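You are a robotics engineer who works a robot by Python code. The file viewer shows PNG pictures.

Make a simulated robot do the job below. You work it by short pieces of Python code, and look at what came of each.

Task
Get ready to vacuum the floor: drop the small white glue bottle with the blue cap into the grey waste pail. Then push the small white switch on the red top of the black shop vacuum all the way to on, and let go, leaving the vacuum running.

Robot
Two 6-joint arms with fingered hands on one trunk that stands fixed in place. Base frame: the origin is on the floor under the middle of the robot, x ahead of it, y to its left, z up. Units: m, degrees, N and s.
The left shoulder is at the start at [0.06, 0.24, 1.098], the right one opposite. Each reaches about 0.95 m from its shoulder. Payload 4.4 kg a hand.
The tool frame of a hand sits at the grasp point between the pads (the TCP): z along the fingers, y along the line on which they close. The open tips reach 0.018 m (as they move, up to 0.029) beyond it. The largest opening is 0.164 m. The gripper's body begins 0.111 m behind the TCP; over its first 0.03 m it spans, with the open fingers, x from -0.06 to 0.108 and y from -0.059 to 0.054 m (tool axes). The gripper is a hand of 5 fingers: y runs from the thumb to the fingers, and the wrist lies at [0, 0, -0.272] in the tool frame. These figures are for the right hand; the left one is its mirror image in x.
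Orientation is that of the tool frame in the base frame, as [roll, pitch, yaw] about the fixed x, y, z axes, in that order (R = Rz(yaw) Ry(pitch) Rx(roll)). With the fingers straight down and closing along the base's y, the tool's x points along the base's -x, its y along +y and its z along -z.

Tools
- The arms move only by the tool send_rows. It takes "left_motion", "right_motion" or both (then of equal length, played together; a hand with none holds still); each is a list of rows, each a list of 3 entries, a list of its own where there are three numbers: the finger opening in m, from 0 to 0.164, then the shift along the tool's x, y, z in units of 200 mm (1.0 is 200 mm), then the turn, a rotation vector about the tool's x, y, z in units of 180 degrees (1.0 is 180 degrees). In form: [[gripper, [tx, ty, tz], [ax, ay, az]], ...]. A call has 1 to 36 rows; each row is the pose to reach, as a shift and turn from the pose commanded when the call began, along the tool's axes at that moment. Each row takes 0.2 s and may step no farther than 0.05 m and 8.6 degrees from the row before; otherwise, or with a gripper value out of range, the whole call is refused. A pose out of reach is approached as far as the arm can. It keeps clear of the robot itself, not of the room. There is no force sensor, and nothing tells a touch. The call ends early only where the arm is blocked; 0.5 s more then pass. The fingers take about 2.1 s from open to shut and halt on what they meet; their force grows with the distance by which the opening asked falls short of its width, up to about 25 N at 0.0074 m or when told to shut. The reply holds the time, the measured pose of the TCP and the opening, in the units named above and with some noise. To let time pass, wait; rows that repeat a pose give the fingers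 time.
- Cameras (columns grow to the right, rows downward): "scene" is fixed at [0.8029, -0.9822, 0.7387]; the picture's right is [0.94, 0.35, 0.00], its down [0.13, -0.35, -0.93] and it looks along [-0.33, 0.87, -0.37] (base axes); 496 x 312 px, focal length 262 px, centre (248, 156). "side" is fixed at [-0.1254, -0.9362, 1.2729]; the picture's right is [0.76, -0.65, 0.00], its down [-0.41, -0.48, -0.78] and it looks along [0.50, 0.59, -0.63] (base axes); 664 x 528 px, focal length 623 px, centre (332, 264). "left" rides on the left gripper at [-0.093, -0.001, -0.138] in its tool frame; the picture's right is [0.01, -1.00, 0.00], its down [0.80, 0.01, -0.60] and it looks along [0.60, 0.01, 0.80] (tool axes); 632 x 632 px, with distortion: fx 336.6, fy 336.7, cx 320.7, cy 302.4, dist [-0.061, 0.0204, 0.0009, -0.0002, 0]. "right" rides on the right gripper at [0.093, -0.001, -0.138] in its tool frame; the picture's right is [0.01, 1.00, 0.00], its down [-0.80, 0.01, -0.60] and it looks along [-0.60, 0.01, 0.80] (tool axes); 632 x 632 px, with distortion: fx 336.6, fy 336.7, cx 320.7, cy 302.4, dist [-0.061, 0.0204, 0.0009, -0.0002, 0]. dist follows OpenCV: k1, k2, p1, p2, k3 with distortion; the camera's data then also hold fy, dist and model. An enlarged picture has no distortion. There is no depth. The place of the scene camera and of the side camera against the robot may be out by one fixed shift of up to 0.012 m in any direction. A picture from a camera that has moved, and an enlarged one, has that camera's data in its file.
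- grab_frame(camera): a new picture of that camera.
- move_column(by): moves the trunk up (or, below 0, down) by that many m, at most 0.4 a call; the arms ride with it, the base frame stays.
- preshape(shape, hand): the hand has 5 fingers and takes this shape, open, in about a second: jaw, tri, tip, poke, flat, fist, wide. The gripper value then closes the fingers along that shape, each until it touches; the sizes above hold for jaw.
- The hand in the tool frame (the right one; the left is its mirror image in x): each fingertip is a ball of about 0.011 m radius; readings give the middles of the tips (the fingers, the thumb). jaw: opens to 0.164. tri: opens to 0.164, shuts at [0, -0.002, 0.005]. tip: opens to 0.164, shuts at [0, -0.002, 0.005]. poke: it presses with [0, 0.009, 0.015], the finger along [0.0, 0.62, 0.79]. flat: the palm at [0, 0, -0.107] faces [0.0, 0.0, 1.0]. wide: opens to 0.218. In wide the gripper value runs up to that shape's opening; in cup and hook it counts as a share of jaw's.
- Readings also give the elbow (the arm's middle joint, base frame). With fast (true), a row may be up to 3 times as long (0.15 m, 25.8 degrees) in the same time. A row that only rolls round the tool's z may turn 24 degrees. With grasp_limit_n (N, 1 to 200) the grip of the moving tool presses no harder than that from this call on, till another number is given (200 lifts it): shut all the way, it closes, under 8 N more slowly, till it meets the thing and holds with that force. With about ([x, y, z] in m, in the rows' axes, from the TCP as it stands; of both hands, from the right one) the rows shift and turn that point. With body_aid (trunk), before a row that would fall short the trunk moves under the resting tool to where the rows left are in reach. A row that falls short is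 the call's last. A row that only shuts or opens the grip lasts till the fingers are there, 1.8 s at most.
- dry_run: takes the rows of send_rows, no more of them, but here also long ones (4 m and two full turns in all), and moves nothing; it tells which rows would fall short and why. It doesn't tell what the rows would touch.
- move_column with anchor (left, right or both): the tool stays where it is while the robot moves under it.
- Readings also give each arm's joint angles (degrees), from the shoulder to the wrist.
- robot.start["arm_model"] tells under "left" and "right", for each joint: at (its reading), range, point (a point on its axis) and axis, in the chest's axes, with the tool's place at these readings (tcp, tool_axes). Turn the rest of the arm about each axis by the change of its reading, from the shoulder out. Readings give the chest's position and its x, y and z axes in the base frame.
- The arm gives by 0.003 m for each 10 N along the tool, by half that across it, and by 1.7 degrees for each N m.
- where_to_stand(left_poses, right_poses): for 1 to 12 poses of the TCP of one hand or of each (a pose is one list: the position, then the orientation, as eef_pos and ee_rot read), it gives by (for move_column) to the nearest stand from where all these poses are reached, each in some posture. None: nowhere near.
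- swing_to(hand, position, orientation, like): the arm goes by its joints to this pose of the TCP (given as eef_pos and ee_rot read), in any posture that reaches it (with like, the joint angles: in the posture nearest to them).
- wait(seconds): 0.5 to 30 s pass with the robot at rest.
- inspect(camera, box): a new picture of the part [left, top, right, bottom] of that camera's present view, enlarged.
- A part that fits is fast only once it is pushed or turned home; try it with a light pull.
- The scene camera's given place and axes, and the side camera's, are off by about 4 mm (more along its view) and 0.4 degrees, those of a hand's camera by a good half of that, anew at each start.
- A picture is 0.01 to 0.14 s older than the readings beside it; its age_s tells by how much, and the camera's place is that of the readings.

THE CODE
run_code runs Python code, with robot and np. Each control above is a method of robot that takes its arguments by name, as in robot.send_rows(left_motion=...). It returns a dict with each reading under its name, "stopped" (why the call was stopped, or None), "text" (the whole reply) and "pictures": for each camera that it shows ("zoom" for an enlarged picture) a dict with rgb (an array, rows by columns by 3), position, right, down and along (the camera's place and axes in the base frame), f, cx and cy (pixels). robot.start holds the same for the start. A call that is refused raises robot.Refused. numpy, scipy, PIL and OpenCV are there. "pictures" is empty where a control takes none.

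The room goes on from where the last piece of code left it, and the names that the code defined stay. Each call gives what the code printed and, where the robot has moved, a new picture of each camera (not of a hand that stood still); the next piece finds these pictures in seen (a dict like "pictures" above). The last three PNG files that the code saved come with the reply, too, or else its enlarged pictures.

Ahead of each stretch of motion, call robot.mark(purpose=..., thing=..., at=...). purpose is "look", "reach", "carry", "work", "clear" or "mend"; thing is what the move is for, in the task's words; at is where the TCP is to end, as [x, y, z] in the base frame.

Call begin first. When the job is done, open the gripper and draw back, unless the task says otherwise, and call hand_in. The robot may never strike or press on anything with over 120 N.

Request:
begin()

```text
The code runs in /workdir/runs/start0.
time_s: 0.0
left_eef_pos: [0.655, 0.1984, 0.7116]
left_ee_rot: [179.9, -0.1, 180.0]
left_grip_width: 0.1639
left_shape: jaw
left_fingertips: [[-0.0426, 0.0921, 0.0061], [-0.0139, 0.0931, 0.006], [0.0143, 0.0931, 0.0054], [0.0433, 0.0929, 0.0065], [-0.0007, -0.0974, 0.0035]]
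left_joint angles: [53.3, 10.9, 0.0, 67.8, 14.0, -113.6, 102.1]
left_elbow: [0.3423, 0.257, 0.8834]
right_eef_pos: [0.5871, -0.3507, 0.6967]
right_ee_rot: [180.0, 0.0, -179.9]
right_grip_width: 0.1639
right_shape: jaw
right_fingertips: [[0.0431, 0.0929, 0.0074], [0.014, 0.0934, 0.007], [-0.014, 0.0922, 0.0063], [-0.0429, 0.0937, 0.0068], [0.0009, -0.0956, 0.0041]]
right_joint angles: [38.4, 28.5, 0.0, 83.9, 29.8, -115.9, -81.2]
right_elbow: [0.276, -0.3823, 0.854]
trunk travel left (down, up): [-0.344, 0.397]
chest position: [0.0317, -0.0022, 1.0921]
chest axes: [[0.9955, 0.0001, -0.0948], [0.0, 1.0, 0.001], [0.0948, -0.001, 0.9955]]
at 0 s; pictures: scene, right, left, side
```

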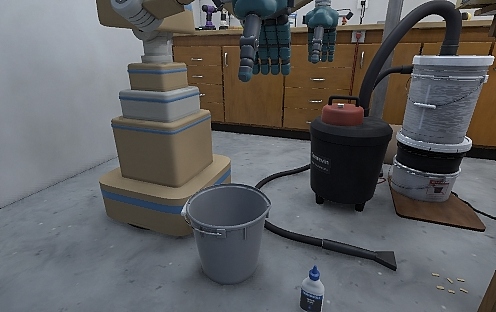

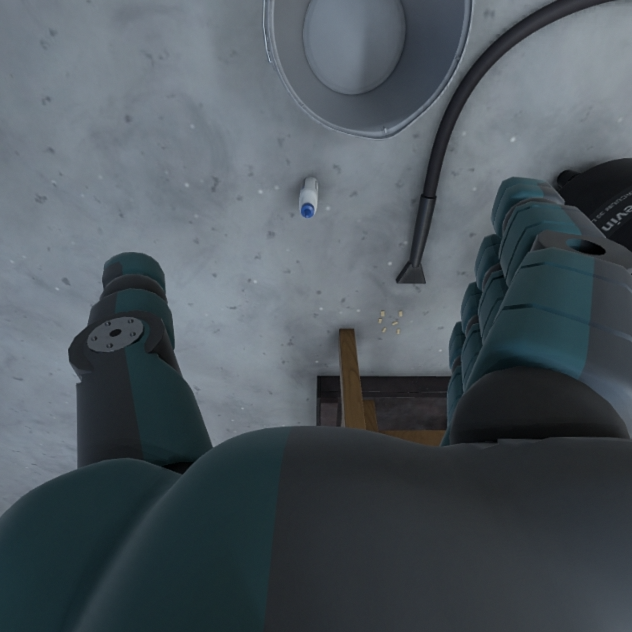

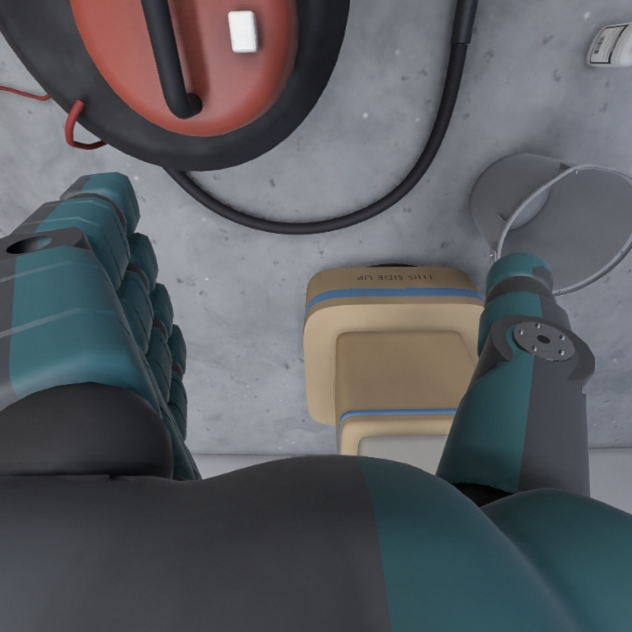

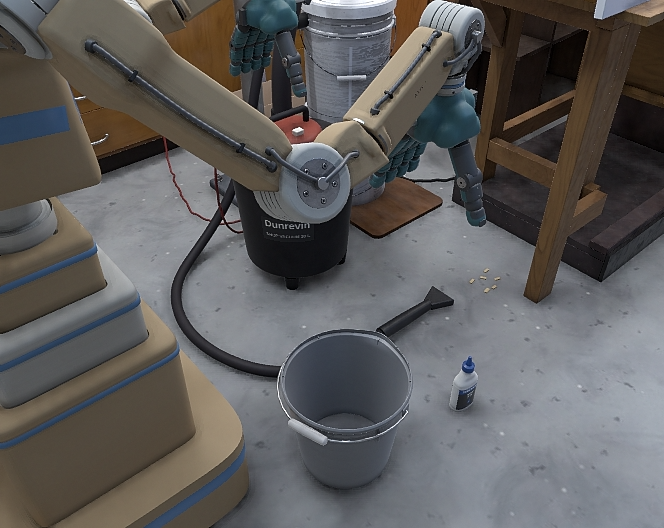

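```python
import numpy as np, json
from PIL import Image
S=robot.start
print(S.keys())
for k,p in S['pictures'].items():
    print(k,{a:b for a,b in p.items() if a!='rgb'})
print(json.dumps(S['arm_model'],default=lambda o:np.array(o).tolist()))
z1=robot.inspect(camera='left',box=[180,0,300,120])
z2=robot.inspect(camera='side',box=[410,335,510,435])
z3=robot.inspect(camera='side',box=[260,90,340,170])
```

```text
dict_keys(['stopped', 'text', 'time_s', 'left_eef_pos', 'left_ee_rot', 'left_grip_width', 'left_shape', 'left_fingertips', 'left_joint angles', 'left_elbow', 'right_eef_pos', 'right_ee_rot', 'right_grip_width', 'right_shape', 'right_fingertips', 'right_joint angles', 'right_elbow', 'trunk travel left (down, up)', 'chest position', 'chest axes', 'pictures', 'arm_model'])
scene {'position': array([ 0.8029, -0.9822,  0.7387]), 'right': array([0.9359, 0.3522, 0.    ]), 'down': array([ 0.1311, -0.3483, -0.9282]), 'along': array([-0.3269,  0.8687, -0.3722]), 'f': 261.8, 'cx': 248.0, 'cy': 156.0, 'age_s': 0.035}
right {'position': array([ 0.494 , -0.3518,  0.8347]), 'right': array([-0.0137,  0.9999,  0.0025]), 'down': array([0.801 , 0.0094, 0.5986]), 'along': array([ 0.5985,  0.0102, -0.801 ]), 'f': 336.6, 'cx': 320.7, 'cy': 302.4, 'fy': 336.7, 'dist': array([-0.061 ,  0.0204,  0.0009, -0.0002,  0.    ]), 'model': 'radial', 'age_s': 0.018}
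left {'position': array([0.7491, 0.1971, 0.849 ]), 'right': array([-0.0126, -0.9999, -0.0026]), 'down': array([-0.7991,  0.0085,  0.6011]), 'along': array([-0.6011,  0.0096, -0.7991]), 'f': 336.6, 'cx': 320.7, 'cy': 302.4, 'fy': 336.7, 'dist': array([-0.061 ,  0.0204,  0.0009, -0.0002,  0.    ]), 'model': 'radial', 'age_s': 0.02}
side {'position': array([-0.1254, -0.9362,  1.2729]), 'right': array([ 0.7605, -0.6493,  0.    ]), 'down': array([-0.4098, -0.4799, -0.7757]), 'along': array([ 0.5037,  0.59  , -0.6311]), 'f': 622.8, 'cx': 332.0, 'cy': 264.0, 'age_s': 0.043}
{"left": {"at": [53.3, 10.95, 0.0, 67.81, 14.04, -113.61, 102.12], "range": [[-66.0, 170.0], [-23.0, 147.0], [0.0, 0.0], [2.0, 144.0], [-164.0, 164.0], [-115.0, 115.0], [-172.0, 172.0]], "point": [[0.0111, 0.1715, 0.0004], [0.0281, 0.241, 0.0086], [0.1131, 0.2485, -0.0543], [0.3298, 0.2588, -0.1774], [0.4347, 0.2435, -0.1521], [0.6234, 0.201, -0.0434], [0.629, 0.2009, -0.0981]], "axis": [[0.0023, -0.9556, -0.2945], [0.5914, -0.2362, 0.771], [0.0, 0.0, 0.0], [-0.0854, -0.9691, -0.2314], [-0.8504, 0.1919, -0.4898], [-0.2088, -0.9777, -0.0206], [-0.1018, 0.0008, 0.9948]], "slides": [false, false, false, false, false, false, false], "tcp": [0.6511, 0.2007, -0.314], "tool_axes": [[-0.9948, -0.0002, -0.1018], [-0.0001, 1.0, -0.0009], [0.1018, -0.0008, -0.9948]]}, "right": {"at": [38.39, 28.53, 0.0, 83.94, 29.79, -115.85, -81.17], "range": [[-66.0, 170.0], [-23.0, 147.0], [0.0, 0.0], [2.0, 144.0], [-164.0, 164.0], [-115.0, 115.0], [-172.0, 172.0]], "point": [[0.011, -0.1693, 0.0008], [0.0242, -0.2399, 0.0053], [0.0894, -0.284, -0.0658], [0.2655, -0.3812, -0.2133], [0.3694, -0.38, -0.181], [0.5558, -0.3491, -0.0644], [0.5614, -0.3491, -0.1191]], "axis": [[-0.0025, -0.955, 0.2965], [-0.779, -0.1841, -0.5994], [0.0, 0.0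, 0.0], [-0.1257, -0.8907, 0.4369], [0.8394, 0.1392, 0.5253], [0.1536, -0.988, 0.0164], [0.1031, -0.0005, -0.9947]], "slides": [false, false, false, false, false, false, false], "tcp": [0.5838, -0.3492, -0.3349], "tool_axes": [[-0.9947, -0.0009, -0.1031], [-0.0008, 1.0, -0.0006], [0.1031, -0.0005, -0.9947]]}}
at 0 s; pictures: 002_zoom.png, 003_zoom.png, 004_zoom.png
```

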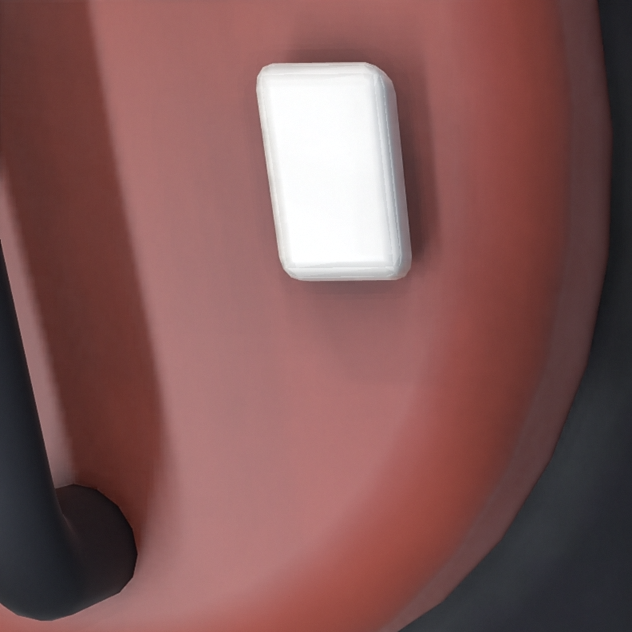

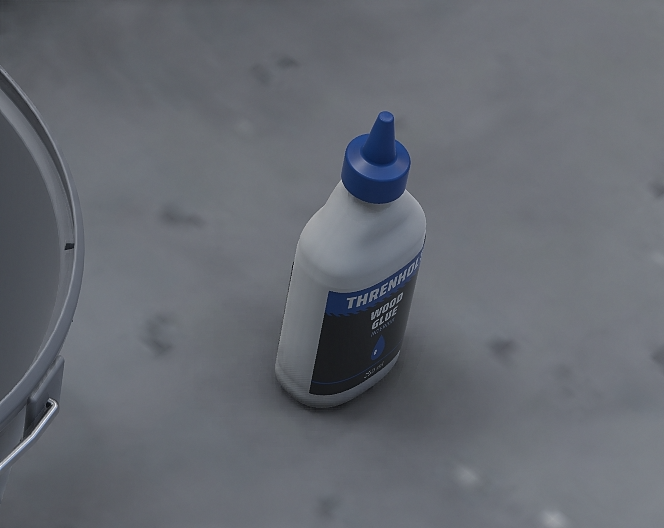

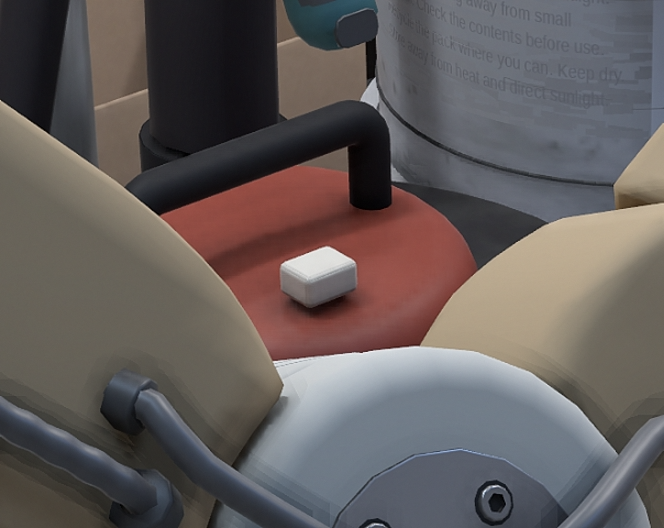

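```python
for z in (z1,z2,z3): print({a:b for a,b in z['pictures']['zoom'].items() if a!='rgb'})
z4=robot.inspect(camera='scene',box=[315,85,375,135])
z5=robot.inspect(camera='scene',box=[285,255,345,312])
z6=robot.inspect(camera='right',box=[270,155,350,235])
for z in (z4,z5,z6): print({a:b for a,b in z['pictures']['zoom'].items() if a!='rgb'})
```

```text
{'position': array([0.7491, 0.1971, 0.849 ]), 'right': array([-0.0126, -0.9999, -0.0026]), 'down': array([-0.7991,  0.0085,  0.6011]), 'along': array([-0.6011,  0.0096, -0.7991]), 'f': 1628.0, 'cx': 722.4, 'cy': 1530.3, 'age_s': 0.02}
{'position': array([-0.1254, -0.9362,  1.2729]), 'right': array([ 0.7605, -0.6493,  0.    ]), 'down': array([-0.4098, -0.4799, -0.7757]), 'along': array([ 0.5037,  0.59  , -0.6311]), 'f': 3288.4, 'cx': -343.8, 'cy': -374.9, 'age_s': 0.043}
{'position': array([-0.1254, -0.9362,  1.2729]), 'right': array([ 0.7605, -0.6493,  0.    ]), 'down': array([-0.4098, -0.4799, -0.7757]), 'along': array([ 0.5037,  0.59  , -0.6311]), 'f': 4110.5, 'cx': 543.2, 'cy': 1148.4, 'age_s': 0.043}
{'position': array([ 0.8029, -0.9822,  0.7387]), 'right': array([0.9359, 0.3522, 0.    ]), 'down': array([ 0.1311, -0.3483, -0.9282]), 'along': array([-0.3269,  0.8687, -0.3722]), 'f': 1633.8, 'cx': -357.3, 'cy': 443.0, 'age_s': 0.035}
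{'position': array([ 0.8029, -0.9822,  0.7387]), 'right': array([0.9359, 0.3522, 0.    ]), 'down': array([ 0.1311, -0.3483, -0.9282]), 'along': array([-0.3269,  0.8687, -0.3722]), 'f': 1433.1, 'cx': -118.7, 'cy': -541.9, 'age_s': 0.035}
{'position': array([ 0.494 , -0.3518,  0.8347]), 'right': array([-0.0137,  0.9999,  0.0025]), 'down': array([0.801 , 0.0094, 0.5986]), 'along': array([ 0.5985,  0.0102, -0.801 ]), 'f': 2600.2, 'cx': 399.6, 'cy': 1153.9, 'age_s': 0.018}
at 0 s; pictures: 005_zoom.png, 006_zoom.png, 007_zoom.png
```

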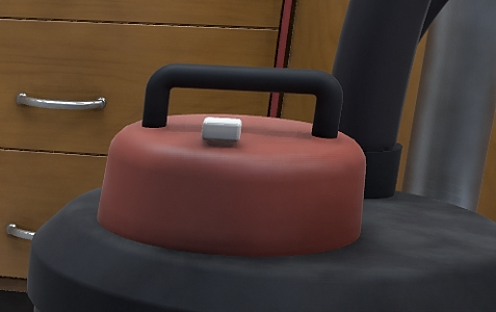

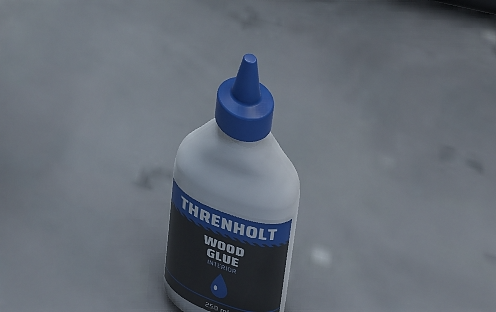

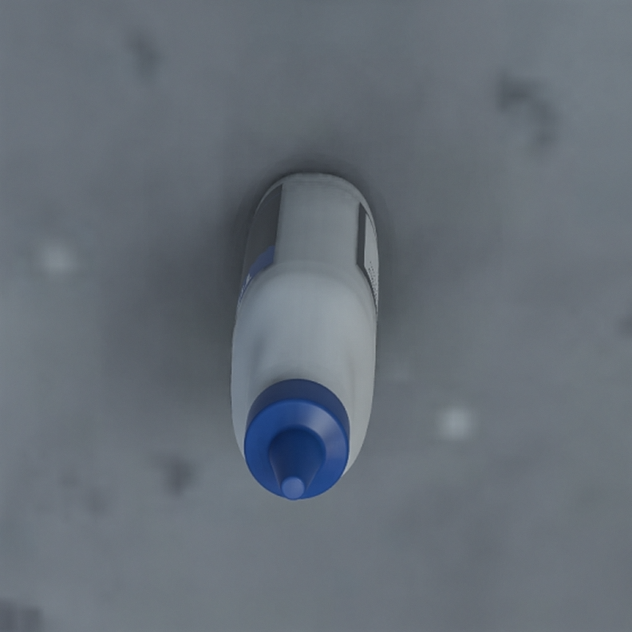

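```python
import cv2
from scipy.spatial.transform import Rotation as Rot
def ray(p,u,v):
    if 'dist' in p and p['dist'] is not None:
        K=np.array([[p['f'],0,p['cx']],[0,p.get('fy',p['f']),p['cy']],[0,0,1]])
        x,y=cv2.undistortPoints(np.array([[[u,v]]],float),K,np.array(p['dist']))[0,0]
    else:
        x,y=(u-p['cx'])/p['f'],(v-p['cy'])/p['f']
    d=np.array(p['along'])+x*np.array(p['right'])+y*np.array(p['down'])
    return np.array(p['position']),d/np.linalg.norm(d)
def tri(*obs):
    A=np.zeros((3,3));b=np.zeros(3);rs=[ray(*o) for o in obs]
    for o,d in rs:
        M=np.eye(3)-np.outer(d,d);A+=M;b+=M@o
    X=np.linalg.solve(A,b)
    return X,[round(float(np.linalg.norm(np.cross(X-o,d))),4) for o,d in rs]
def onz(p,u,v,z):
    o,d=ray(p,u,v);return o+d*(z-o[2])/d[2]
def proj(p,X):
    v=np.array(X)-p['position'];x=v@p['right']/(v@p['along']);y=v@p['down']/(v@p['along'])
    if 'dist' in p:
        k1,k2,p1,p2,k3=p['dist'];r2=x*x+y*y;g=1+k1*r2+k2*r2*r2
        x,y=x*g+2*p1*x*y+p2*(r2+2*x*x),y*g+p1*(r2+2*y*y)+2*p2*x*y
    return np.array([p['cx']+p['f']*x,p['cy']+p.get('fy',p['f'])*y])
Z=lambda z:z['pictures']['zoom']
np.set_printoptions(precision=4,suppress=True)
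print('tip',tri((Z(z2),386,115),(Z(z5),250,57),(Z(z6),293,487)))
print('captop',tri((Z(z2),378,155),(Z(z5),245,97),(Z(z6),297,449)))
print('switch top',tri((Z(z1),324,165),(Z(z3),319,262),(Z(z4),222,121)))
P=S['pictures']
print('pail bottom',tri((P['right'],353,32),(P['side'],346,447)))
for u,v in [(266,40),(300,108),(345,133),(383,135),(440,97),(470,20)]:
    print(onz(P['right'],u,v,0.27))
for u,v in [(279,385),(345,329),(412,378),(345,436)]:
    print([onz(P['side'],u,v,z) for z in (0.25,0.27,0.29)])
for u,v in [(186,207),(228,184),(270,203),(228,228)]:
    print([onz(P['scene'],u,v,z) for z in (0.25,0.27,0.29)])
z7=robot.inspect(camera='side',box=[255,310,435,500])
z8=robot.inspect(camera='scene',box=[170,170,290,290])
z9=robot.inspect(camera='left',box=[552,0,632,80])
```

```text
tip (array([ 0.7761, -0.3773,  0.1684]), [0.0058, 0.0051, 0.0072])
captop (array([ 0.7763, -0.3772,  0.1413]), [0.0059, 0.0049, 0.0073])
switch top (array([0.7738, 0.2585, 0.5159]), [0.0065, 0.0032, 0.005])
pail bottom (array([ 0.4554, -0.294 ,  0.0163]), [0.0082, 0.0082])
[ 0.474  -0.4245  0.27  ]
[ 0.5563 -0.3802  0.27  ]
[ 0.5898 -0.3116  0.27  ]
[ 0.5915 -0.2526  0.27  ]
[ 0.5375 -0.1746  0.27  ]
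[ 0.4472 -0.1535  0.27  ]
[array([ 0.3448, -0.2139,  0.25  ]), array([ 0.3356, -0.2281,  0.27  ]), array([ 0.3264, -0.2422,  0.29  ])]
[array([ 0.5595, -0.1801,  0.25  ]), array([ 0.5462, -0.1948,  0.27  ]), array([ 0.5328, -0.2096,  0.29  ])]
[array([ 0.5711, -0.3821,  0.25  ]), array([ 0.5575, -0.393 ,  0.27  ]), array([ 0.5438, -0.4038,  0.29  ])]
[array([ 0.3664, -0.399 ,  0.25  ]), array([ 0.3568, -0.4095,  0.27  ]), array([ 0.3471, -0.42  ,  0.29  ])]
[array([ 0.3407, -0.3482,  0.25  ]), array([ 0.3596, -0.3741,  0.27  ]), array([ 0.3786, -0.4001,  0.29  ])]
[array([ 0.4045, -0.1483,  0.25  ]), array([ 0.4208, -0.1824,  0.27  ]), array([ 0.4371, -0.2165,  0.29  ])]
[array([ 0.5991, -0.2242,  0.25  ]), array([ 0.6074, -0.2552,  0.27  ]), array([ 0.6158, -0.2862,  0.29  ])]
[array([ 0.5207, -0.4012,  0.25  ]), array([ 0.5322, -0.425 ,  0.27  ]), array([ 0.5438, -0.4487,  0.29  ])]
at 0 s; pictures: 008_zoom.png, 009_zoom.png, 010_zoom.png
```

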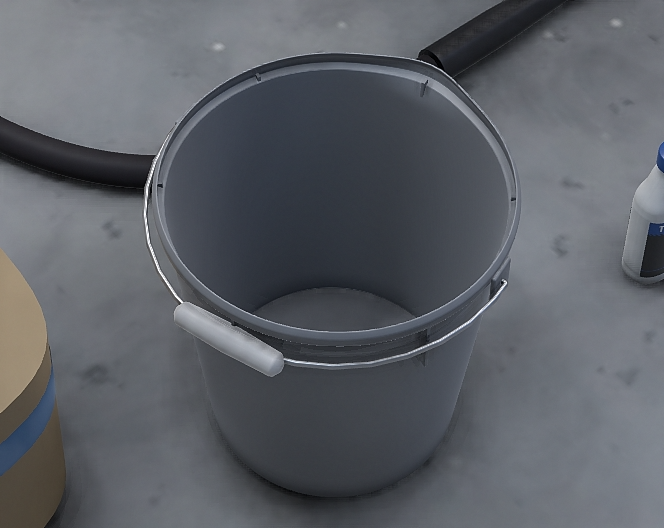

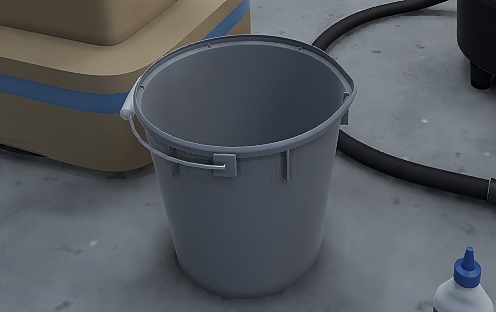

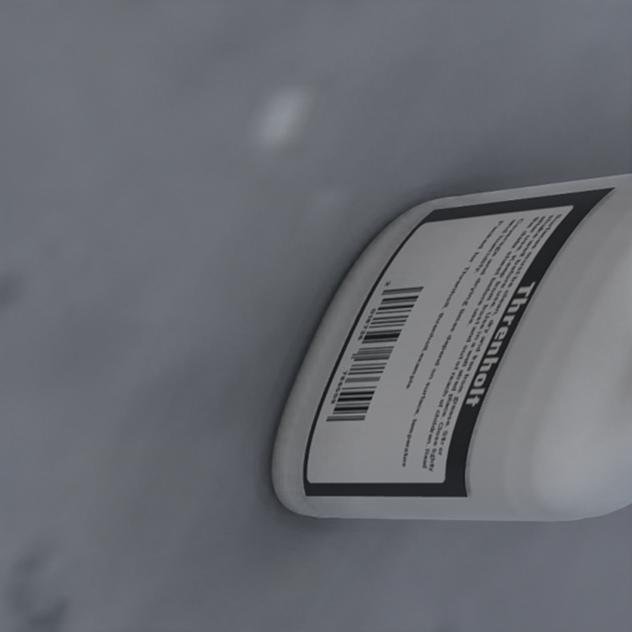

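```python
for uv in [(305,497),(425,213)]: print(onz(Z(z9),*uv,0.012))
for uv in [(466,497),(615,189)]: print(onz(Z(z9),*uv,0.09))
print('side label', onz(Z(z2),310,394,0.012), onz(Z(z2),398,356,0.012))
print('right: top', [onz(Z(z6),u,v,0.09) for u,v in [(232,380),(377,340),(310,262)]])
print('right: base', [onz(Z(z6),u,v,0.0) for u,v in [(315,174)]], [onz(Z(z6),u,v,0.012) for u,v in [(283,184),(360,203)]], [onz(Z(z6),u,v,0.09) for u,v in [(273,262),(356,265)]])
def pose(pos,R): return list(map(float,pos))+list(map(float,Rot.from_matrix(R).as_euler('xyz',degrees=True)))
def Rdown(yaw=0,tilt=0):
    # fingers down, closing along y; tilt>0 : fingers point ahead
    R0=np.diag([-1,1,-1.])
    return Rot.from_euler('z',yaw,degrees=True).as_matrix()@Rot.from_euler('y',-tilt,degrees=True).as_matrix()@R0
for tilt in (0,15,30,45,60):
    R=Rdown(0,tilt)
    g=pose([0.776,-0.377,0.08],R)
    r=robot.where_to_stand(right_poses=[g]);print(tilt,R[:,2],r['text'])
    r=robot.where_to_stand(right_poses=[g,pose([0.46,-0.295,0.36],Rdown(0,0))]);print('   ',r['text'])
```

```text
[ 0.738  -0.3635  0.012 ]
[ 0.7961 -0.3655  0.012 ]
[ 0.7385 -0.3505  0.09  ]
[ 0.7954 -0.3546  0.09  ]
side label [ 0.7423 -0.3951  0.012 ] [ 0.7913 -0.4076  0.012 ]
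right: top [array([ 0.7685, -0.3952,  0.09  ]), array([ 0.7561, -0.3529,  0.09  ]), array([ 0.7339, -0.3721,  0.09  ])]
right: base [array([ 0.7355, -0.3728,  0.    ])] [array([ 0.7352, -0.3824,  0.012 ]), array([ 0.7406, -0.3586,  0.012 ])] [array([ 0.734 , -0.3827,  0.09  ]), array([ 0.7346, -0.359 ,  0.09  ])]
0 [ 0.  0. -1.] by: None
    by: None
15 [ 0.2588  0.     -0.9659] by: None
    by: None
30 [ 0.5    0.    -0.866] by: None
    by: None
45 [ 0.7071  0.     -0.7071] by: None
    by: None
60 [ 0.866  0.    -0.5  ] by: None
    by: None
at 0 s; pictures: scene, side
```

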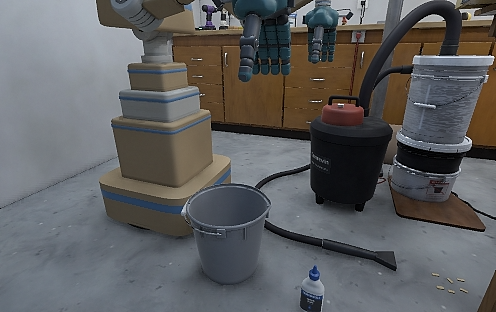

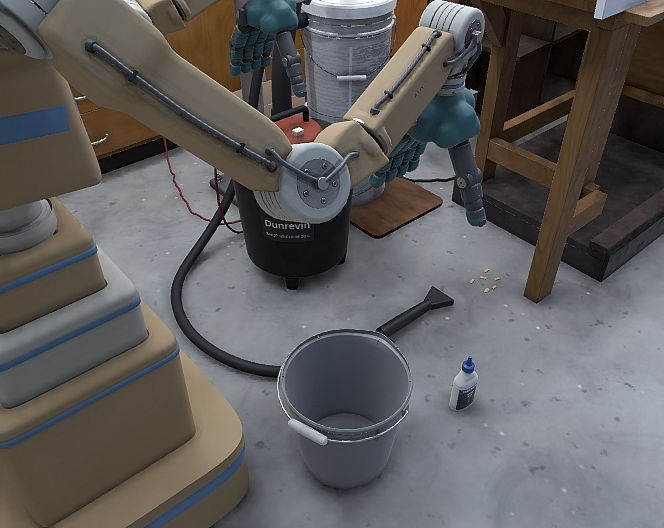

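```python
print(r)
import time
t=time.time()
for z in (0.10,0.12,0.14,0.17,0.22,0.3):
    out=[]
    for tilt in (0,15,30,45,60):
        for yaw in (0,):
            r=robot.where_to_stand(right_poses=[pose([0.772,-0.377,z],Rdown(yaw,tilt))])
            out.append((tilt,r['text']))
    print(z,out)
print(time.time()-t)
```

```text
{'stopped': None, 'text': 'by: None', 'by': None, 'pictures': {}}
0.1 [(0, 'by: None'), (15, 'by: None'), (30, 'by: None'), (45, 'by: None'), (60, 'by: None')]
0.12 [(0, 'by: None'), (15, 'by: None'), (30, 'by: None'), (45, 'by: None'), (60, 'by: None')]
0.14 [(0, 'by: None'), (15, 'by: None'), (30, 'by: None'), (45, 'by: -0.3'), (60, 'by: None')]
0.17 [(0, 'by: None'), (15, 'by: None'), (30, 'by: -0.3'), (45, 'by: -0.3'), (60, 'by: -0.3')]
0.22 [(0, 'by: None'), (15, 'by: None'), (30, 'by: -0.3'), (45, 'by: -0.3'), (60, 'by: -0.3')]
0.3 [(0, 'by: None'), (15, 'by: -0.3'), (30, 'by: -0.3'), (45, 'by: -0.3'), (60, 'by: -0.3')]
1.9855906963348389
at 0 s; pictures: scene, side
```

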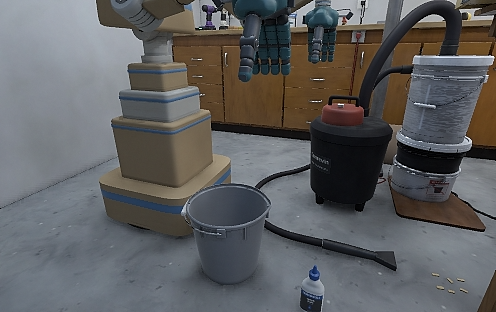

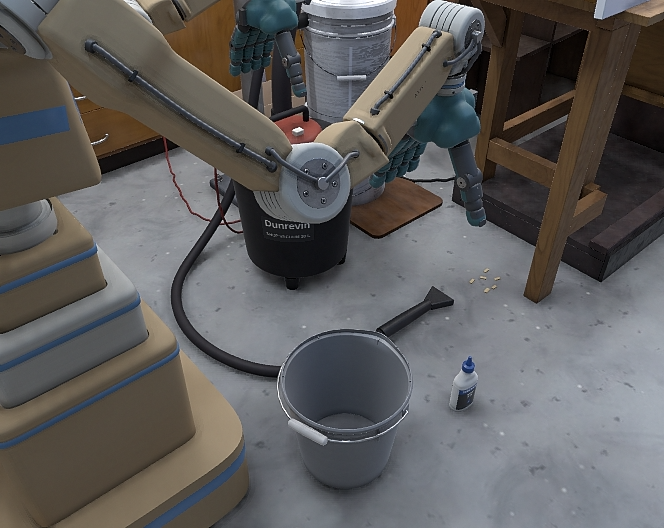

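```python
from scipy.optimize import least_squares
AM=S['arm_model']
def fk(hand,q,chest):
    m=AM[hand];cp,cR=chest
    R=np.eye(3);t=np.zeros(3);pts=[]
    for i in range(7):
        p=np.array(m['point'][i]);a=np.array(m['axis'][i])
        pts.append(R@p+t)
        if np.linalg.norm(a)<.5: continue
        Ri=Rot.from_rotvec(a/np.linalg.norm(a)*np.radians(q[i]-m['at'][i])).as_matrix()
        t=R@(p-Ri@p)+t;R=R@Ri
    T=R@np.array(m['tcp'])+t;TR=R@np.array(m['tool_axes']).T
    return cp+cR@T,cR@TR,[cp+cR@p for p in pts]
def chest_of(r): return np.array(r['chest position']),np.array(r['chest axes']).T
c0=chest_of(S)
for h in ('left','right'):
    T,TR,pts=fk(h,S[h+'_joint angles'],c0);print(T,S[h+'_eef_pos']);print(TR);print(np.array(pts))
# probe boundary
def Rz_dir(d):
    d=np.array(d,float);d/=np.linalg.norm(d);y=np.array([0,1.,0]);y=y-d*(y@d);y/=np.linalg.norm(y);return np.c_[np.cross(y,d),y,d]
B=[]
for ang in (10,20,30,40,50,60,70,80):
    d=np.array([np.cos(np.radians(ang)),0,-np.sin(np.radians(ang))]);o=np.array([0.1,-0.30,0.78])
    lo,hi=0.8,1.3
    for i in range(8):
        mid=(lo+hi)/2
        r=robot.where_to_stand(right_poses=[pose(o+mid*d,Rz_dir(d))])
        if r['by'] is None: hi=mid
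        else: lo=mid;by=r['by']
    B.append((ang,o+lo*d,by));print(ang,lo,o+lo*d,o+(lo-.272)*d,by)
```

```text
[0.6501 0.1985 0.7178] [0.655, 0.1984, 0.7116]
[[-1.      0.0005  0.007 ]
 [ 0.0004  1.      0.0002]
 [-0.007   0.0001 -1.    ]]
[[0.0428 0.1693 1.0916]
 [0.0605 0.2388 1.0982]
 [0.1391 0.2463 1.0276]
 [0.3432 0.2565 0.8844]
 [0.45   0.2411 0.8996]
 [0.6482 0.1985 0.9898]
 [0.6485 0.1984 0.9349]]
[ 0.5809 -0.3507  0.7028] [0.5871, -0.3507, 0.6967]
[[-1.     -0.0015  0.0069]
 [-0.0015  1.      0.001 ]
 [-0.0069  0.001  -1.    ]]
[[ 0.0427 -0.1715  1.0917]
 [ 0.0563 -0.2421  1.0948]
 [ 0.1145 -0.2861  1.0178]
 [ 0.2759 -0.383   0.8542]
 [ 0.3824 -0.3818  0.8764]
 [ 0.579  -0.3511  0.9748]
 [ 0.5793 -0.351   0.9198]]
10 0.954296875 [ 1.0398 -0.3     0.6143] [ 0.7719 -0.3     0.6615] -0.3
20 0.95234375 [ 0.9949 -0.3     0.4543] [ 0.7393 -0.3     0.5473] -0.3
30 0.9484375 [ 0.9214 -0.3     0.3058] [ 0.6858 -0.3     0.4418] -0.3
40 0.94453125 [ 0.8236 -0.3     0.1729] [ 0.6152 -0.3     0.3477] -0.3
50 0.938671875 [ 0.7034 -0.3     0.0609] [ 0.5285 -0.3     0.2693] -0.3
60 0.9328125 [ 0.5664 -0.3    -0.0278] [ 0.4304 -0.3     0.2077] -0.3
70 0.926953125 [ 0.417  -0.3    -0.0911] [ 0.324  -0.3     0.1645] -0.3
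80 0.919140625 [ 0.2596 -0.3    -0.1252] [ 0.2124 -0.3     0.1427] -0.3
at 0 s; pictures: scene, side
```

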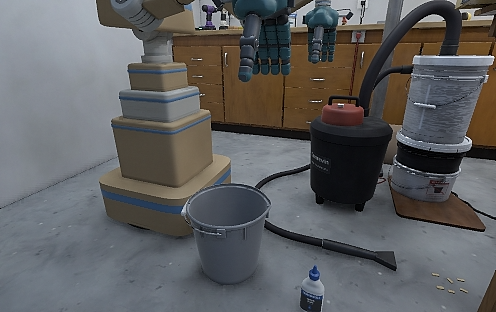

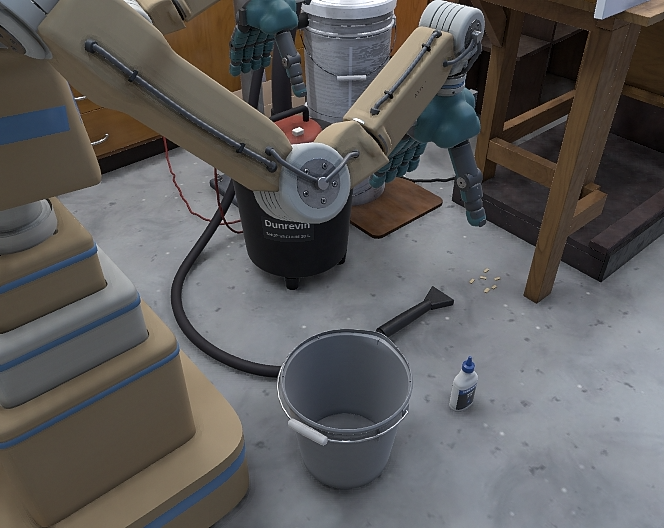

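```python
def Rof(r,h): return Rot.from_euler('xyz',r[h+'_ee_rot'],degrees=True).as_matrix()
def row(p0,R0,p,R,g):
    return [float(g),[float(x) for x in R0.T@(np.array(p)-p0)/0.2],[float(x) for x in Rot.from_matrix(R0.T@R).as_rotvec()/np.pi]]
p0=np.array(S['right_eef_pos']);R0=Rof(S,'right')
for z in (0.08,0.11,0.14):
  for tilt in (15,30,45):
    r=robot.dry_run(right_motion=[row(p0,R0,[0.772,-0.377,z],Rdown(0,tilt),0.1)])
    print(z,tilt,r['text'])
for z in np.arange(0.2,0.5,0.025):
    print(round(z,3),robot.where_to_stand(right_poses=[pose([0.772,-0.377,z],Rdown(0,40))])['by'],end='; ')
```

```text
0.08 15 right hand would fall short: row 1 (row 1: the arm is stretched; short by 0.4 m and 9.0 degrees; no clear posture reaches the last pose from here; with body_aid the robot looks for a place from which the rows are in reach)
right fingertips at the last pose, as now bent (base frame): [[0.731, -0.283, 0.064], [0.759, -0.283, 0.071], [0.786, -0.283, 0.079], [0.814, -0.283, 0.086], [0.772, -0.472, 0.078]]
0.08 30 right hand would fall short: row 1 (row 1: the arm is stretched; short by 0.37 m and 17.0 degrees; no clear posture reaches the last pose from here; with body_aid the robot looks for a place from which the rows are in reach)
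right fingertips at the last pose, as now bent (base frame): [[0.737, -0.283, 0.054], [0.762, -0.283, 0.069], [0.787, -0.283, 0.083], [0.812, -0.283, 0.097], [0.773, -0.472, 0.078]]
0.08 45 right hand would fall short: row 1 (row 1: the arm is stretched; short by 0.343 m and 24.0 degrees; no clear posture reaches the last pose from here; with body_aid the robot looks for a place from which the rows are in reach)
right fingertips at the last pose, as now bent (base frame): [[0.746, -0.283, 0.046], [0.766, -0.283, 0.067], [0.786, -0.283, 0.087], [0.806, -0.283, 0.107], [0.774, -0.472, 0.079]]
0.11 15 right hand would fall short: row 1 (row 1: the arm is stretched; short by 0.373 m and 9.0 degrees; no clear posture reaches the last pose from here; with body_aid the robot looks for a place from which the rows are in reach)
right fingertips at the last pose, as now bent (base frame): [[0.731, -0.283, 0.094], [0.759, -0.283, 0.101], [0.786, -0.283, 0.109], [0.814, -0.283, 0.116], [0.772, -0.472, 0.108]]
0.11 30 right hand would fall short: row 1 (row 1: the arm is stretched; short by 0.341 m and 16.0 degrees; the last pose is in reach with the trunk moved by -0.3 m; with body_aid the robot looks for a place from which the rows are in reach)
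right fingertips at the last pose, as now bent (base frame): [[0.737, -0.283, 0.084], [0.762, -0.283, 0.099], [0.787, -0.283, 0.113], [0.812, -0.283, 0.127], [0.773, -0.472, 0.108]]
0.11 45 right hand would fall short: row 1 (row 1: the arm is stretched; short by 0.315 m and 23.0 degrees; the last pose is in reach with the trunk moved by -0.3 m; with body_aid the robot looks for a place from which the rows are in reach)
right fingertips at the last pose, as now bent (base frame): [[0.746, -0.283, 0.076], [0.766, -0.283, 0.097], [0.786, -0.283, 0.117], [0.806, -0.283, 0.137], [0.774, -0.472, 0.109]]
0.14 15 right hand would fall short: row 1 (row 1: the arm is stretched; short by 0.347 m and 9.0 degrees; no clear posture reaches the last pose from here; with body_aid the robot looks for a place from which the rows are in reach)
right fingertips at the last pose, as now bent (base frame): [[0.731, -0.283, 0.124], [0.759, -0.283, 0.131], [0.786, -0.283, 0.139], [0.814, -0.283, 0.146], [0.772, -0.472, 0.138]]
0.14 30 right hand would fall short: row 1 (row 1: the arm is stretched; short by 0.314 m and 16.0 degrees; the last pose is in reach with the trunk moved by -0.3 m; with body_aid the robot looks for a place from which the rows are in reach)
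right fingertips at the last pose, as now bent (base frame): [[0.737, -0.283, 0.114], [0.762, -0.283, 0.129], [0.787, -0.283, 0.143], [0.812, -0.283, 0.157], [0.773, -0.472, 0.138]]
0.14 45 right hand would fall short: row 1 (row 1: the arm is stretched; short by 0.286 m and 22.0 degrees; the last pose is in reach with the trunk moved by -0.3 m; with body_aid the robot looks for a place from which the rows are in reach)
right fingertips at the last pose, as now bent (base frame): [[0.745, -0.283, 0.106], [0.766, -0.283, 0.127], [0.786, -0.283, 0.147], [0.806, -0.283, 0.167], [0.774, -0.472, 0.139]]
0.2 -0.3; 0.225 -0.3; 0.25 -0.3; 0.275 -0.3; 0.3 -0.3; 0.325 -0.3; 0.35 -0.3; 0.375 -0.3; 0.4 -0.3; 0.425 -0.3; 0.45 -0.3; 0.475 -0.2;
at 0 s; pictures: scene, side
```

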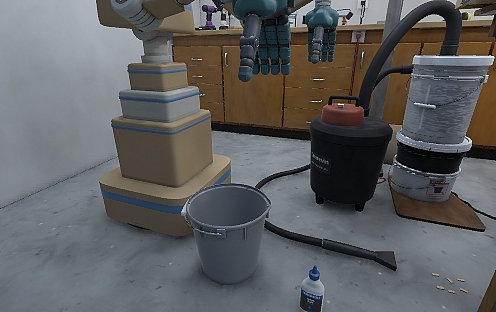

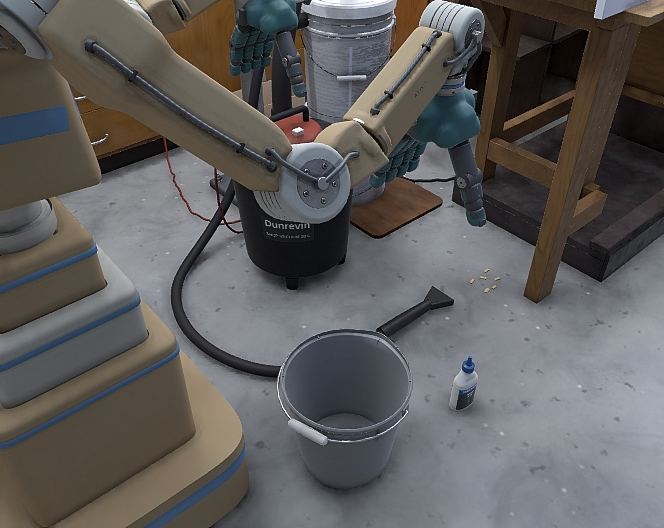

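```python
IDX=[0,1,3,4,5,6]
def ik(hand,p,R,chest,q0):
    rg=np.array(AM[hand]['range'])[IDX]
    def f(x):
        q=np.zeros(7);q[IDX]=x
        T,TR,_=fk(hand,q,chest)
        return np.r_[(T-p)*10,Rot.from_matrix(TR@R.T).as_rotvec()*2]
    x0=np.clip(np.array(q0)[IDX],rg[:,0]+.01,rg[:,1]-.01)
    s=least_squares(f,x0,bounds=(rg[:,0],rg[:,1]))
    q=np.zeros(7);q[IDX]=s.x
    return q,np.linalg.norm(s.fun[:3])/10,np.degrees(np.linalg.norm(s.fun[3:])/2)
def chest_guess(by,tilt):
    Rr=Rot.from_euler('y',tilt,degrees=True).as_matrix()
    return np.array([0.334*np.sin(np.radians(tilt)),-0.002,1.092+by]),Rr
cs=[(0,5.4),(-0.1,7),(-0.2,10),(-0.3,19),(-0.344,25),(-0.344,35)]
for p,tilt in [([0.70,0.22,0.70],50),([0.72,0.23,0.68],60),([0.72,0.23,0.68],70),([0.74,0.24,0.66],55)]:
    q=S['left_joint angles'];print('left',p,tilt)
    for c in cs:
        q,e,a=ik('left',np.array(p),Rdown(0,tilt),chest_guess(*c),q);print('  ',c,q.round(0),round(e,3),round(a,1),fk('left',q,chest_guess(*c))[2][3])
for p,tilt in [([0.735,-0.375,0.61],22)]:
    q=S['right_joint angles'];print('right',p,tilt)
    for c in cs:
        q,e,a=ik('right',np.array(p)+[0,0,c[0]],Rdown(-4,tilt),chest_guess(*c),q);print('  ',c,q.round(0),round(e,3),round(a,1),fk('right',q,chest_guess(*c))[2][3])
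for c in cs[3:]:
  for tilt in (15,20,25,30,35):
    qq,e,a=ik('right',np.array([0.77,-0.376,0.09]),Rdown(-4,tilt),chest_guess(*c),q);print('grasp',c,tilt,qq.round(0),round(e,3),round(a,1))
print('handle',tri((Z(z3),370,208),(Z(z4),325,136)), tri((Z(z1),85,560),(Z(z4),154,125)))
print('handle top',tri((Z(z3),355,103),(Z(z4),315,70)))
```

```text
left [0.7, 0.22, 0.7] 50
   (0, 5.4) [ 23.   5.   0.  98.  -1. -65.  98.] 0.0 0.0 [0.1854 0.2584 0.7642]
   (-0.1, 7) [ 30.   9.   0. 109.   2. -82. 100.] 0.0 0.0 [0.232  0.2763 0.6826]
   (-0.2, 10) [ 42.  16.   0. 117.   8. -99. 106.] 0.0 0.0 [0.3022 0.3045 0.6209]
   (-0.3, 19) [  60.   30.    0.  127.   22. -115.  118.] 0.002 0.9 [0.4027 0.3578 0.5858]
   (-0.344, 25) [  69.   46.    0.  132.   40. -115.  131.] 0.006 4.0 [0.438  0.422  0.5966]
   (-0.344, 35) [  78.   59.    0.  140.   52. -115.  145.] 0.007 3.8 [0.4706 0.4692 0.6314]
left [0.72, 0.23, 0.68] 60
   (0, 5.4) [ 19.   5.   0.  93.  -2. -46.  98.] 0.0 0.0 [0.1635 0.2607 0.7563]
   (-0.1, 7) [ 24.   8.   0. 106.  -0. -63.  99.] 0.0 0.0 [0.1966 0.2759 0.6658]
   (-0.2, 10) [ 34.  14.   0. 117.   4. -81. 104.] 0.0 0.0 [0.258  0.3036 0.5906]
   (-0.3, 19) [  51.   28.    0.  129.   13. -100.  114.] 0.0 0.0 [0.36   0.3572 0.5406]
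   (-0.344, 25) [  62.   37.    0.  135.   21. -109.  122.] 0.0 0.0 [0.4173 0.3901 0.5378]
   (-0.344, 35) [  70.   48.    0.  144.   29. -114.  133.] 0.0 0.0 [0.4593 0.4301 0.5574]
left [0.72, 0.23, 0.68] 70
   (0, 5.4) [ 15.   3.   0.  90.  -5. -30.  99.] 0.0 0.0 [0.1383 0.2539 0.7485]
   (-0.1, 7) [ 19.   5.   0. 106.  -3. -47.  99.] 0.0 0.0 [0.1615 0.2651 0.6524]
   (-0.2, 10) [ 27.  11.   0. 118.  -1. -66. 102.] 0.0 0.0 [0.2162 0.2902 0.5674]
   (-0.3, 19) [ 43.  24.   0. 133.   5. -87. 111.] 0.0 0.0 [0.3173 0.3459 0.5039]
   (-0.344, 25) [ 54.  33.   0. 139.  11. -98. 119.] 0.0 0.0 [0.3792 0.3847 0.4968]
   (-0.344, 35) [  65.   45.    0.  144.   20. -105.  129.] 0.018 3.6 [0.4401 0.4261 0.5319]
left [0.74, 0.24, 0.66] 55
   (0, 5.4) [ 24.   7.   0.  85.   1. -49.  99.] 0.0 0.0 [0.1944 0.2731 0.7691]
   (-0.1, 7) [ 29.  11.   0.  99.   3. -66. 100.] 0.0 0.0 [0.2231 0.2895 0.6797]
   (-0.2, 10) [ 38.  17.   0. 110.   7. -82. 104.] 0.0 0.0 [0.2774 0.3159 0.6056]
   (-0.3, 19) [  53.   30.    0.  123.   17. -100.  114.] 0.0 0.0 [0.3682 0.3657 0.5524]
   (-0.344, 25) [  63.   38.    0.  129.   25. -108.  122.] 0.0 0.0 [0.4193 0.3964 0.545 ]
   (-0.344, 35) [  70.   49.    0.  138.   32. -111.  132.] 0.0 0.0 [0.456  0.4383 0.5622]
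right [0.735, -0.375, 0.61] 22
   (0, 5.4) [ 44.  24.   0.  54.  21. -72. -87.] 0.0 0.0 [ 0.3062 -0.3489  0.8666]
   (-0.1, 7) [ 44.  25.   0.  58.  22. -74. -86.] 0.0 0.0 [ 0.3059 -0.3538  0.7581]
   (-0.2, 10) [ 43.  26.   0.  64.  22. -76. -85.] 0.0 0.0 [ 0.3061 -0.3629  0.6448]
   (-0.3, 19) [ 42.  31.   0.  79.  25. -81. -79.] 0.0 0.0 [ 0.3092 -0.3906  0.5189]
   (-0.344, 25) [ 42.  34.   0.  88.  28. -82. -76.] 0.0 0.0 [ 0.3124 -0.4103  0.4668]
   (-0.344, 35) [ 42.  41.   0.  99.  32. -83. -69.] 0.0 0.0 [ 0.319  -0.4454  0.4669]
grasp (-0.3, 19) 15 [ 62.  21.   0.  10.  25. -35. -98.] 0.027 5.3
grasp (-0.3, 19) 20 [ 61.  21.   0.  10.  27. -31. -99.] 0.02 3.5
grasp (-0.3, 19) 25 [  60.   20.    0.   10.   29.  -27. -101.] 0.014 2.0
grasp (-0.3, 19) 30 [  58.   20.    0.   10.   33.  -22. -105.] 0.008 0.9
grasp (-0.3, 19) 35 [  57.   20.    0.   10.   40.  -16. -111.] 0.003 0.3
grasp (-0.344, 25) 15 [ 60.  25.   0.  32.  24. -54. -92.] 0.0 0.0
grasp (-0.344, 25) 20 [ 54.  24.   0.  42.  23. -52. -90.] 0.0 0.0
grasp (-0.344, 25) 25 [ 49.  24.   0.  48.  22. -48. -88.] 0.0 0.0
grasp (-0.344, 25) 30 [ 45.  24.   0.  52.  21. -44. -87.] 0.0 0.0
grasp (-0.344, 25) 35 [ 42.  23.   0.  54.  20. -38. -86.] 0.0 0.0
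grasp (-0.344, 35) 15 [ 55.  29.   0.  56.  24. -63. -85.] 0.0 0.0
grasp (-0.344, 35) 20 [ 51.  28.   0.  61.  23. -58. -84.] 0.0 0.0
grasp (-0.344, 35) 25 [ 47.  28.   0.  65.  22. -53. -82.] 0.0 0.0
grasp (-0.344, 35) 30 [ 44.  27.   0.  67.  20. -48. -81.] 0.0 0.0
grasp (-0.344, 35) 35 [ 41.  26.   0.  69.  18. -41. -80.] 0.0 0.0
handle (array([0.8477, 0.313 , 0.4978]), [0.0045, 0.0045]) (array([0.7211, 0.3161, 0.5018]), [0.008, 0.008])
handle top (array([0.8353, 0.3062, 0.5481]), [0.0019, 0.0019])
at 0 s; pictures: none, as the robot has not moved
```

```python
print('hose collar',tri((Z(z3),212,135),(Z(z4),365,148)))
for p,tilt in [([0.77,0.20,0.66],60),([0.76,0.20,0.65],55)]:
    q=S['left_joint angles'];print('left',p,tilt)
    for c in cs:
        q,e,a=ik('left',np.array(p),Rdown(0,tilt),chest_guess(*c),q);print('  ',c,q.round(0),round(e,3),round(a,1),fk('left',q,chest_guess(*c))[2][3])
from scipy.spatial.transform import Slerp
def smooth(s): return s*s*(3-2*s)
def path(p0,R0,g0,p1,R1,g1,n,ease=True):
    sl=Slerp([0,1],Rot.from_matrix([R0,R1]));out=[]
    for i in range(1,n+1):
        s=i/n
        if ease: s=0.5*s+0.5*smooth(s)
        out.append((np.array(p0)+(np.array(p1)-np.array(p0))*s,sl(s).as_matrix(),g0+(g1-g0)*s))
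    return out
def rows(p0,R0,pts): return [row(np.array(p0),R0,p,R,g) for p,R,g in pts]
cmd={h:(np.array(S[h+'_eef_pos']),Rof(S,h)) for h in ('left','right')}
pL,RL=np.array([0.76,0.20,0.66]),Rdown(0,58)
pR,RR=np.array([0.725,-0.373,0.62]),Rdown(-4,22)
Lr=rows(*cmd['left'],path(*cmd['left'],0.164,pL,RL,0.164,10))
Rr=rows(*cmd['right'],path(*cmd['right'],0.164,pR,RR,0.11,10))
print(robot.dry_run(left_motion=Lr,right_motion=Rr)['text'])
```

```text
hose collar (array([0.8854, 0.476 , 0.4604]), [0.0045, 0.0045])
left [0.77, 0.2, 0.66] 60
   (0, 5.4) [ 27.   3.   0.  78.  -7. -40. 102.] 0.0 0.0 [0.2098 0.2411 0.7746]
   (-0.1, 7) [ 31.   5.   0.  93.  -4. -57. 101.] 0.0 0.0 [0.2315 0.249  0.6804]
   (-0.2, 10) [ 39.   9.   0. 105.  -1. -74. 102.] 0.0 0.0 [0.2805 0.2645 0.5988]
   (-0.3, 19) [ 54.  18.   0. 119.   4. -94. 107.] 0.0 0.0 [0.3703 0.2951 0.5285]
   (-0.344, 25) [  64.   24.    0.  126.    8. -104.  111.] 0.0 0.0 [0.4259 0.314  0.5084]
   (-0.344, 35) [  71.   29.    0.  135.   10. -111.  116.] 0.0 0.0 [0.4699 0.3309 0.5024]
left [0.76, 0.2, 0.65] 55
   (0, 5.4) [ 28.   3.   0.  79.  -5. -46. 101.] 0.0 0.0 [0.2133 0.2419 0.7763]
   (-0.1, 7) [ 32.   5.   0.  94.  -3. -63. 100.] 0.0 0.0 [0.2372 0.2504 0.6836]
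   (-0.2, 10) [ 40.   9.   0. 105.   0. -80. 102.] 0.0 0.0 [0.2877 0.2664 0.6039]
   (-0.3, 19) [  55.   18.    0.  119.    6. -100.  108.] 0.0 0.0 [0.3783 0.2971 0.5361]
   (-0.344, 25) [  65.   24.    0.  125.   11. -110.  112.] 0.0 0.0 [0.4335 0.3156 0.5172]
   (-0.344, 35) [  72.   31.    0.  135.   16. -115.  118.] 0.002 0.9 [0.4743 0.3425 0.5118]
every row is in reach
left fingertips at the last pose, as now bent (base frame): [[0.787, 0.295, 0.695], [0.772, 0.295, 0.67], [0.757, 0.295, 0.646], [0.742, 0.294, 0.622], [0.762, 0.105, 0.66]]
right fingertips at the last pose, as now bent (base frame): [[0.693, -0.277, 0.599], [0.719, -0.279, 0.61], [0.745, -0.281, 0.62], [0.772, -0.282, 0.631], [0.718, -0.468, 0.618]]
at 0 s; pictures: scene, side
```

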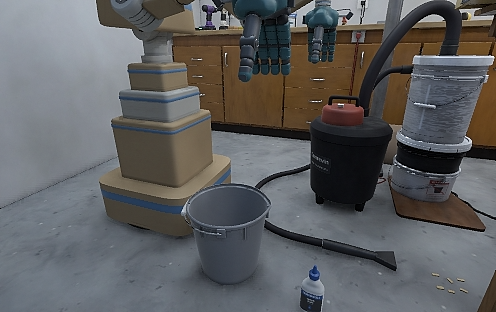

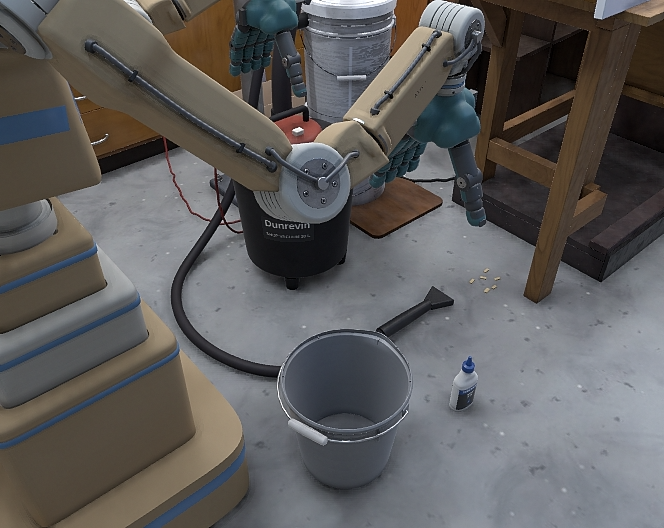

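```python
pL,RL=np.array([0.77,0.20,0.665]),Rdown(0,61)
pR,RR=np.array([0.73,-0.373,0.625]),Rdown(-4,22)
Lr=rows(*cmd['left'],path(*cmd['left'],0.164,pL,RL,0.164,10))
Rr=rows(*cmd['right'],path(*cmd['right'],0.164,pR,RR,0.11,10))
robot.mark(purpose='reach',thing='small white glue bottle with the blue cap',at=[0.73,-0.373,0.285])
r=robot.send_rows(left_motion=Lr,right_motion=Rr);print(r['text'])
if r['stopped'] is None:
    r=robot.move_column(by=-0.28,anchor='left');print(r['text'])
```

```text
time_s: 3.1
left_eef_pos: [0.7693, 0.2008, 0.664]
left_ee_rot: [179.7, 61.0, -180.0]
left_grip_width: 0.1639
left_shape: jaw
left_fingertips: [[-0.0426, 0.0921, 0.0061], [-0.0139, 0.0931, 0.006], [0.0143, 0.0931, 0.0054], [0.0433, 0.0929, 0.0065], [-0.0007, -0.0974, 0.0035]]
left_joint angles: [26.0, 2.1, 0.0, 80.9, -7.5, -40.0, 101.7]
left_elbow: [0.2036, 0.2424, 0.7687]
right_eef_pos: [0.7284, -0.3715, 0.625]
right_ee_rot: [-179.9, 21.9, 175.8]
right_grip_width: 0.1101
right_shape: jaw
right_fingertips: [[0.0435, 0.0662, 0.0066], [0.0141, 0.0657, 0.0076], [-0.0142, 0.0651, 0.0066], [-0.0437, 0.0662, 0.007], [0.0005, -0.0683, 0.004]]
right_joint angles: [41.8, 24.7, 0.0, 62.3, 21.4, -77.6, -84.9]
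right_elbow: [0.2937, -0.3549, 0.8574]
left joints allow a turn about the tool's z of: [270.0, -70.0]
right joints allow a turn about the tool's z of: [250.0, -80.0]
trunk travel left (down, up): [-0.344, 0.397]
chest position: [0.0312, -0.0023, 1.0922]
chest axes: [[0.9955, 0.0001, -0.0944], [0.0, 1.0, 0.0011], [0.0944, -0.0011, 0.9955]]
time_s: 8.1
left_eef_pos: [0.7691, 0.2009, 0.6645]
left_ee_rot: [179.7, 61.0, -180.0]
left_grip_width: 0.1639
left_shape: jaw
left_fingertips: [[-0.0426, 0.0921, 0.0061], [-0.0139, 0.0931, 0.006], [0.0143, 0.0931, 0.0054], [0.0433, 0.0929, 0.0065], [-0.0007, -0.0974, 0.0035]]
left_joint angles: [55.0, 18.2, 0.0, 120.7, 2.5, -91.8, 107.7]
left_elbow: [0.3568, 0.2975, 0.5385]
right_eef_pos: [0.7308, -0.3721, 0.3464]
right_ee_rot: [-179.9, 22.0, 175.9]
right_grip_width: 0.1102
right_shape: jaw
right_fingertips: [[0.0435, 0.0662, 0.0066], [0.0141, 0.0657, 0.0076], [-0.0142, 0.0651, 0.0066], [-0.0437, 0.0662, 0.007], [0.0005, -0.0683, 0.004]]
right_joint angles: [44.0, 33.7, 0.0, 85.2, 27.2, -84.2, -76.5]
right_elbow: [0.303, -0.4031, 0.5393]
trunk travel left (down, up): [-0.064, 0.677]
chest position: [0.105, -0.0, 0.813]
chest axes: [[0.9229, 0.0004, -0.385], [0.0, 1.0, 0.001], [0.385, -0.001, 0.9229]]
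at 8 s; pictures: scene, right, left, side
```

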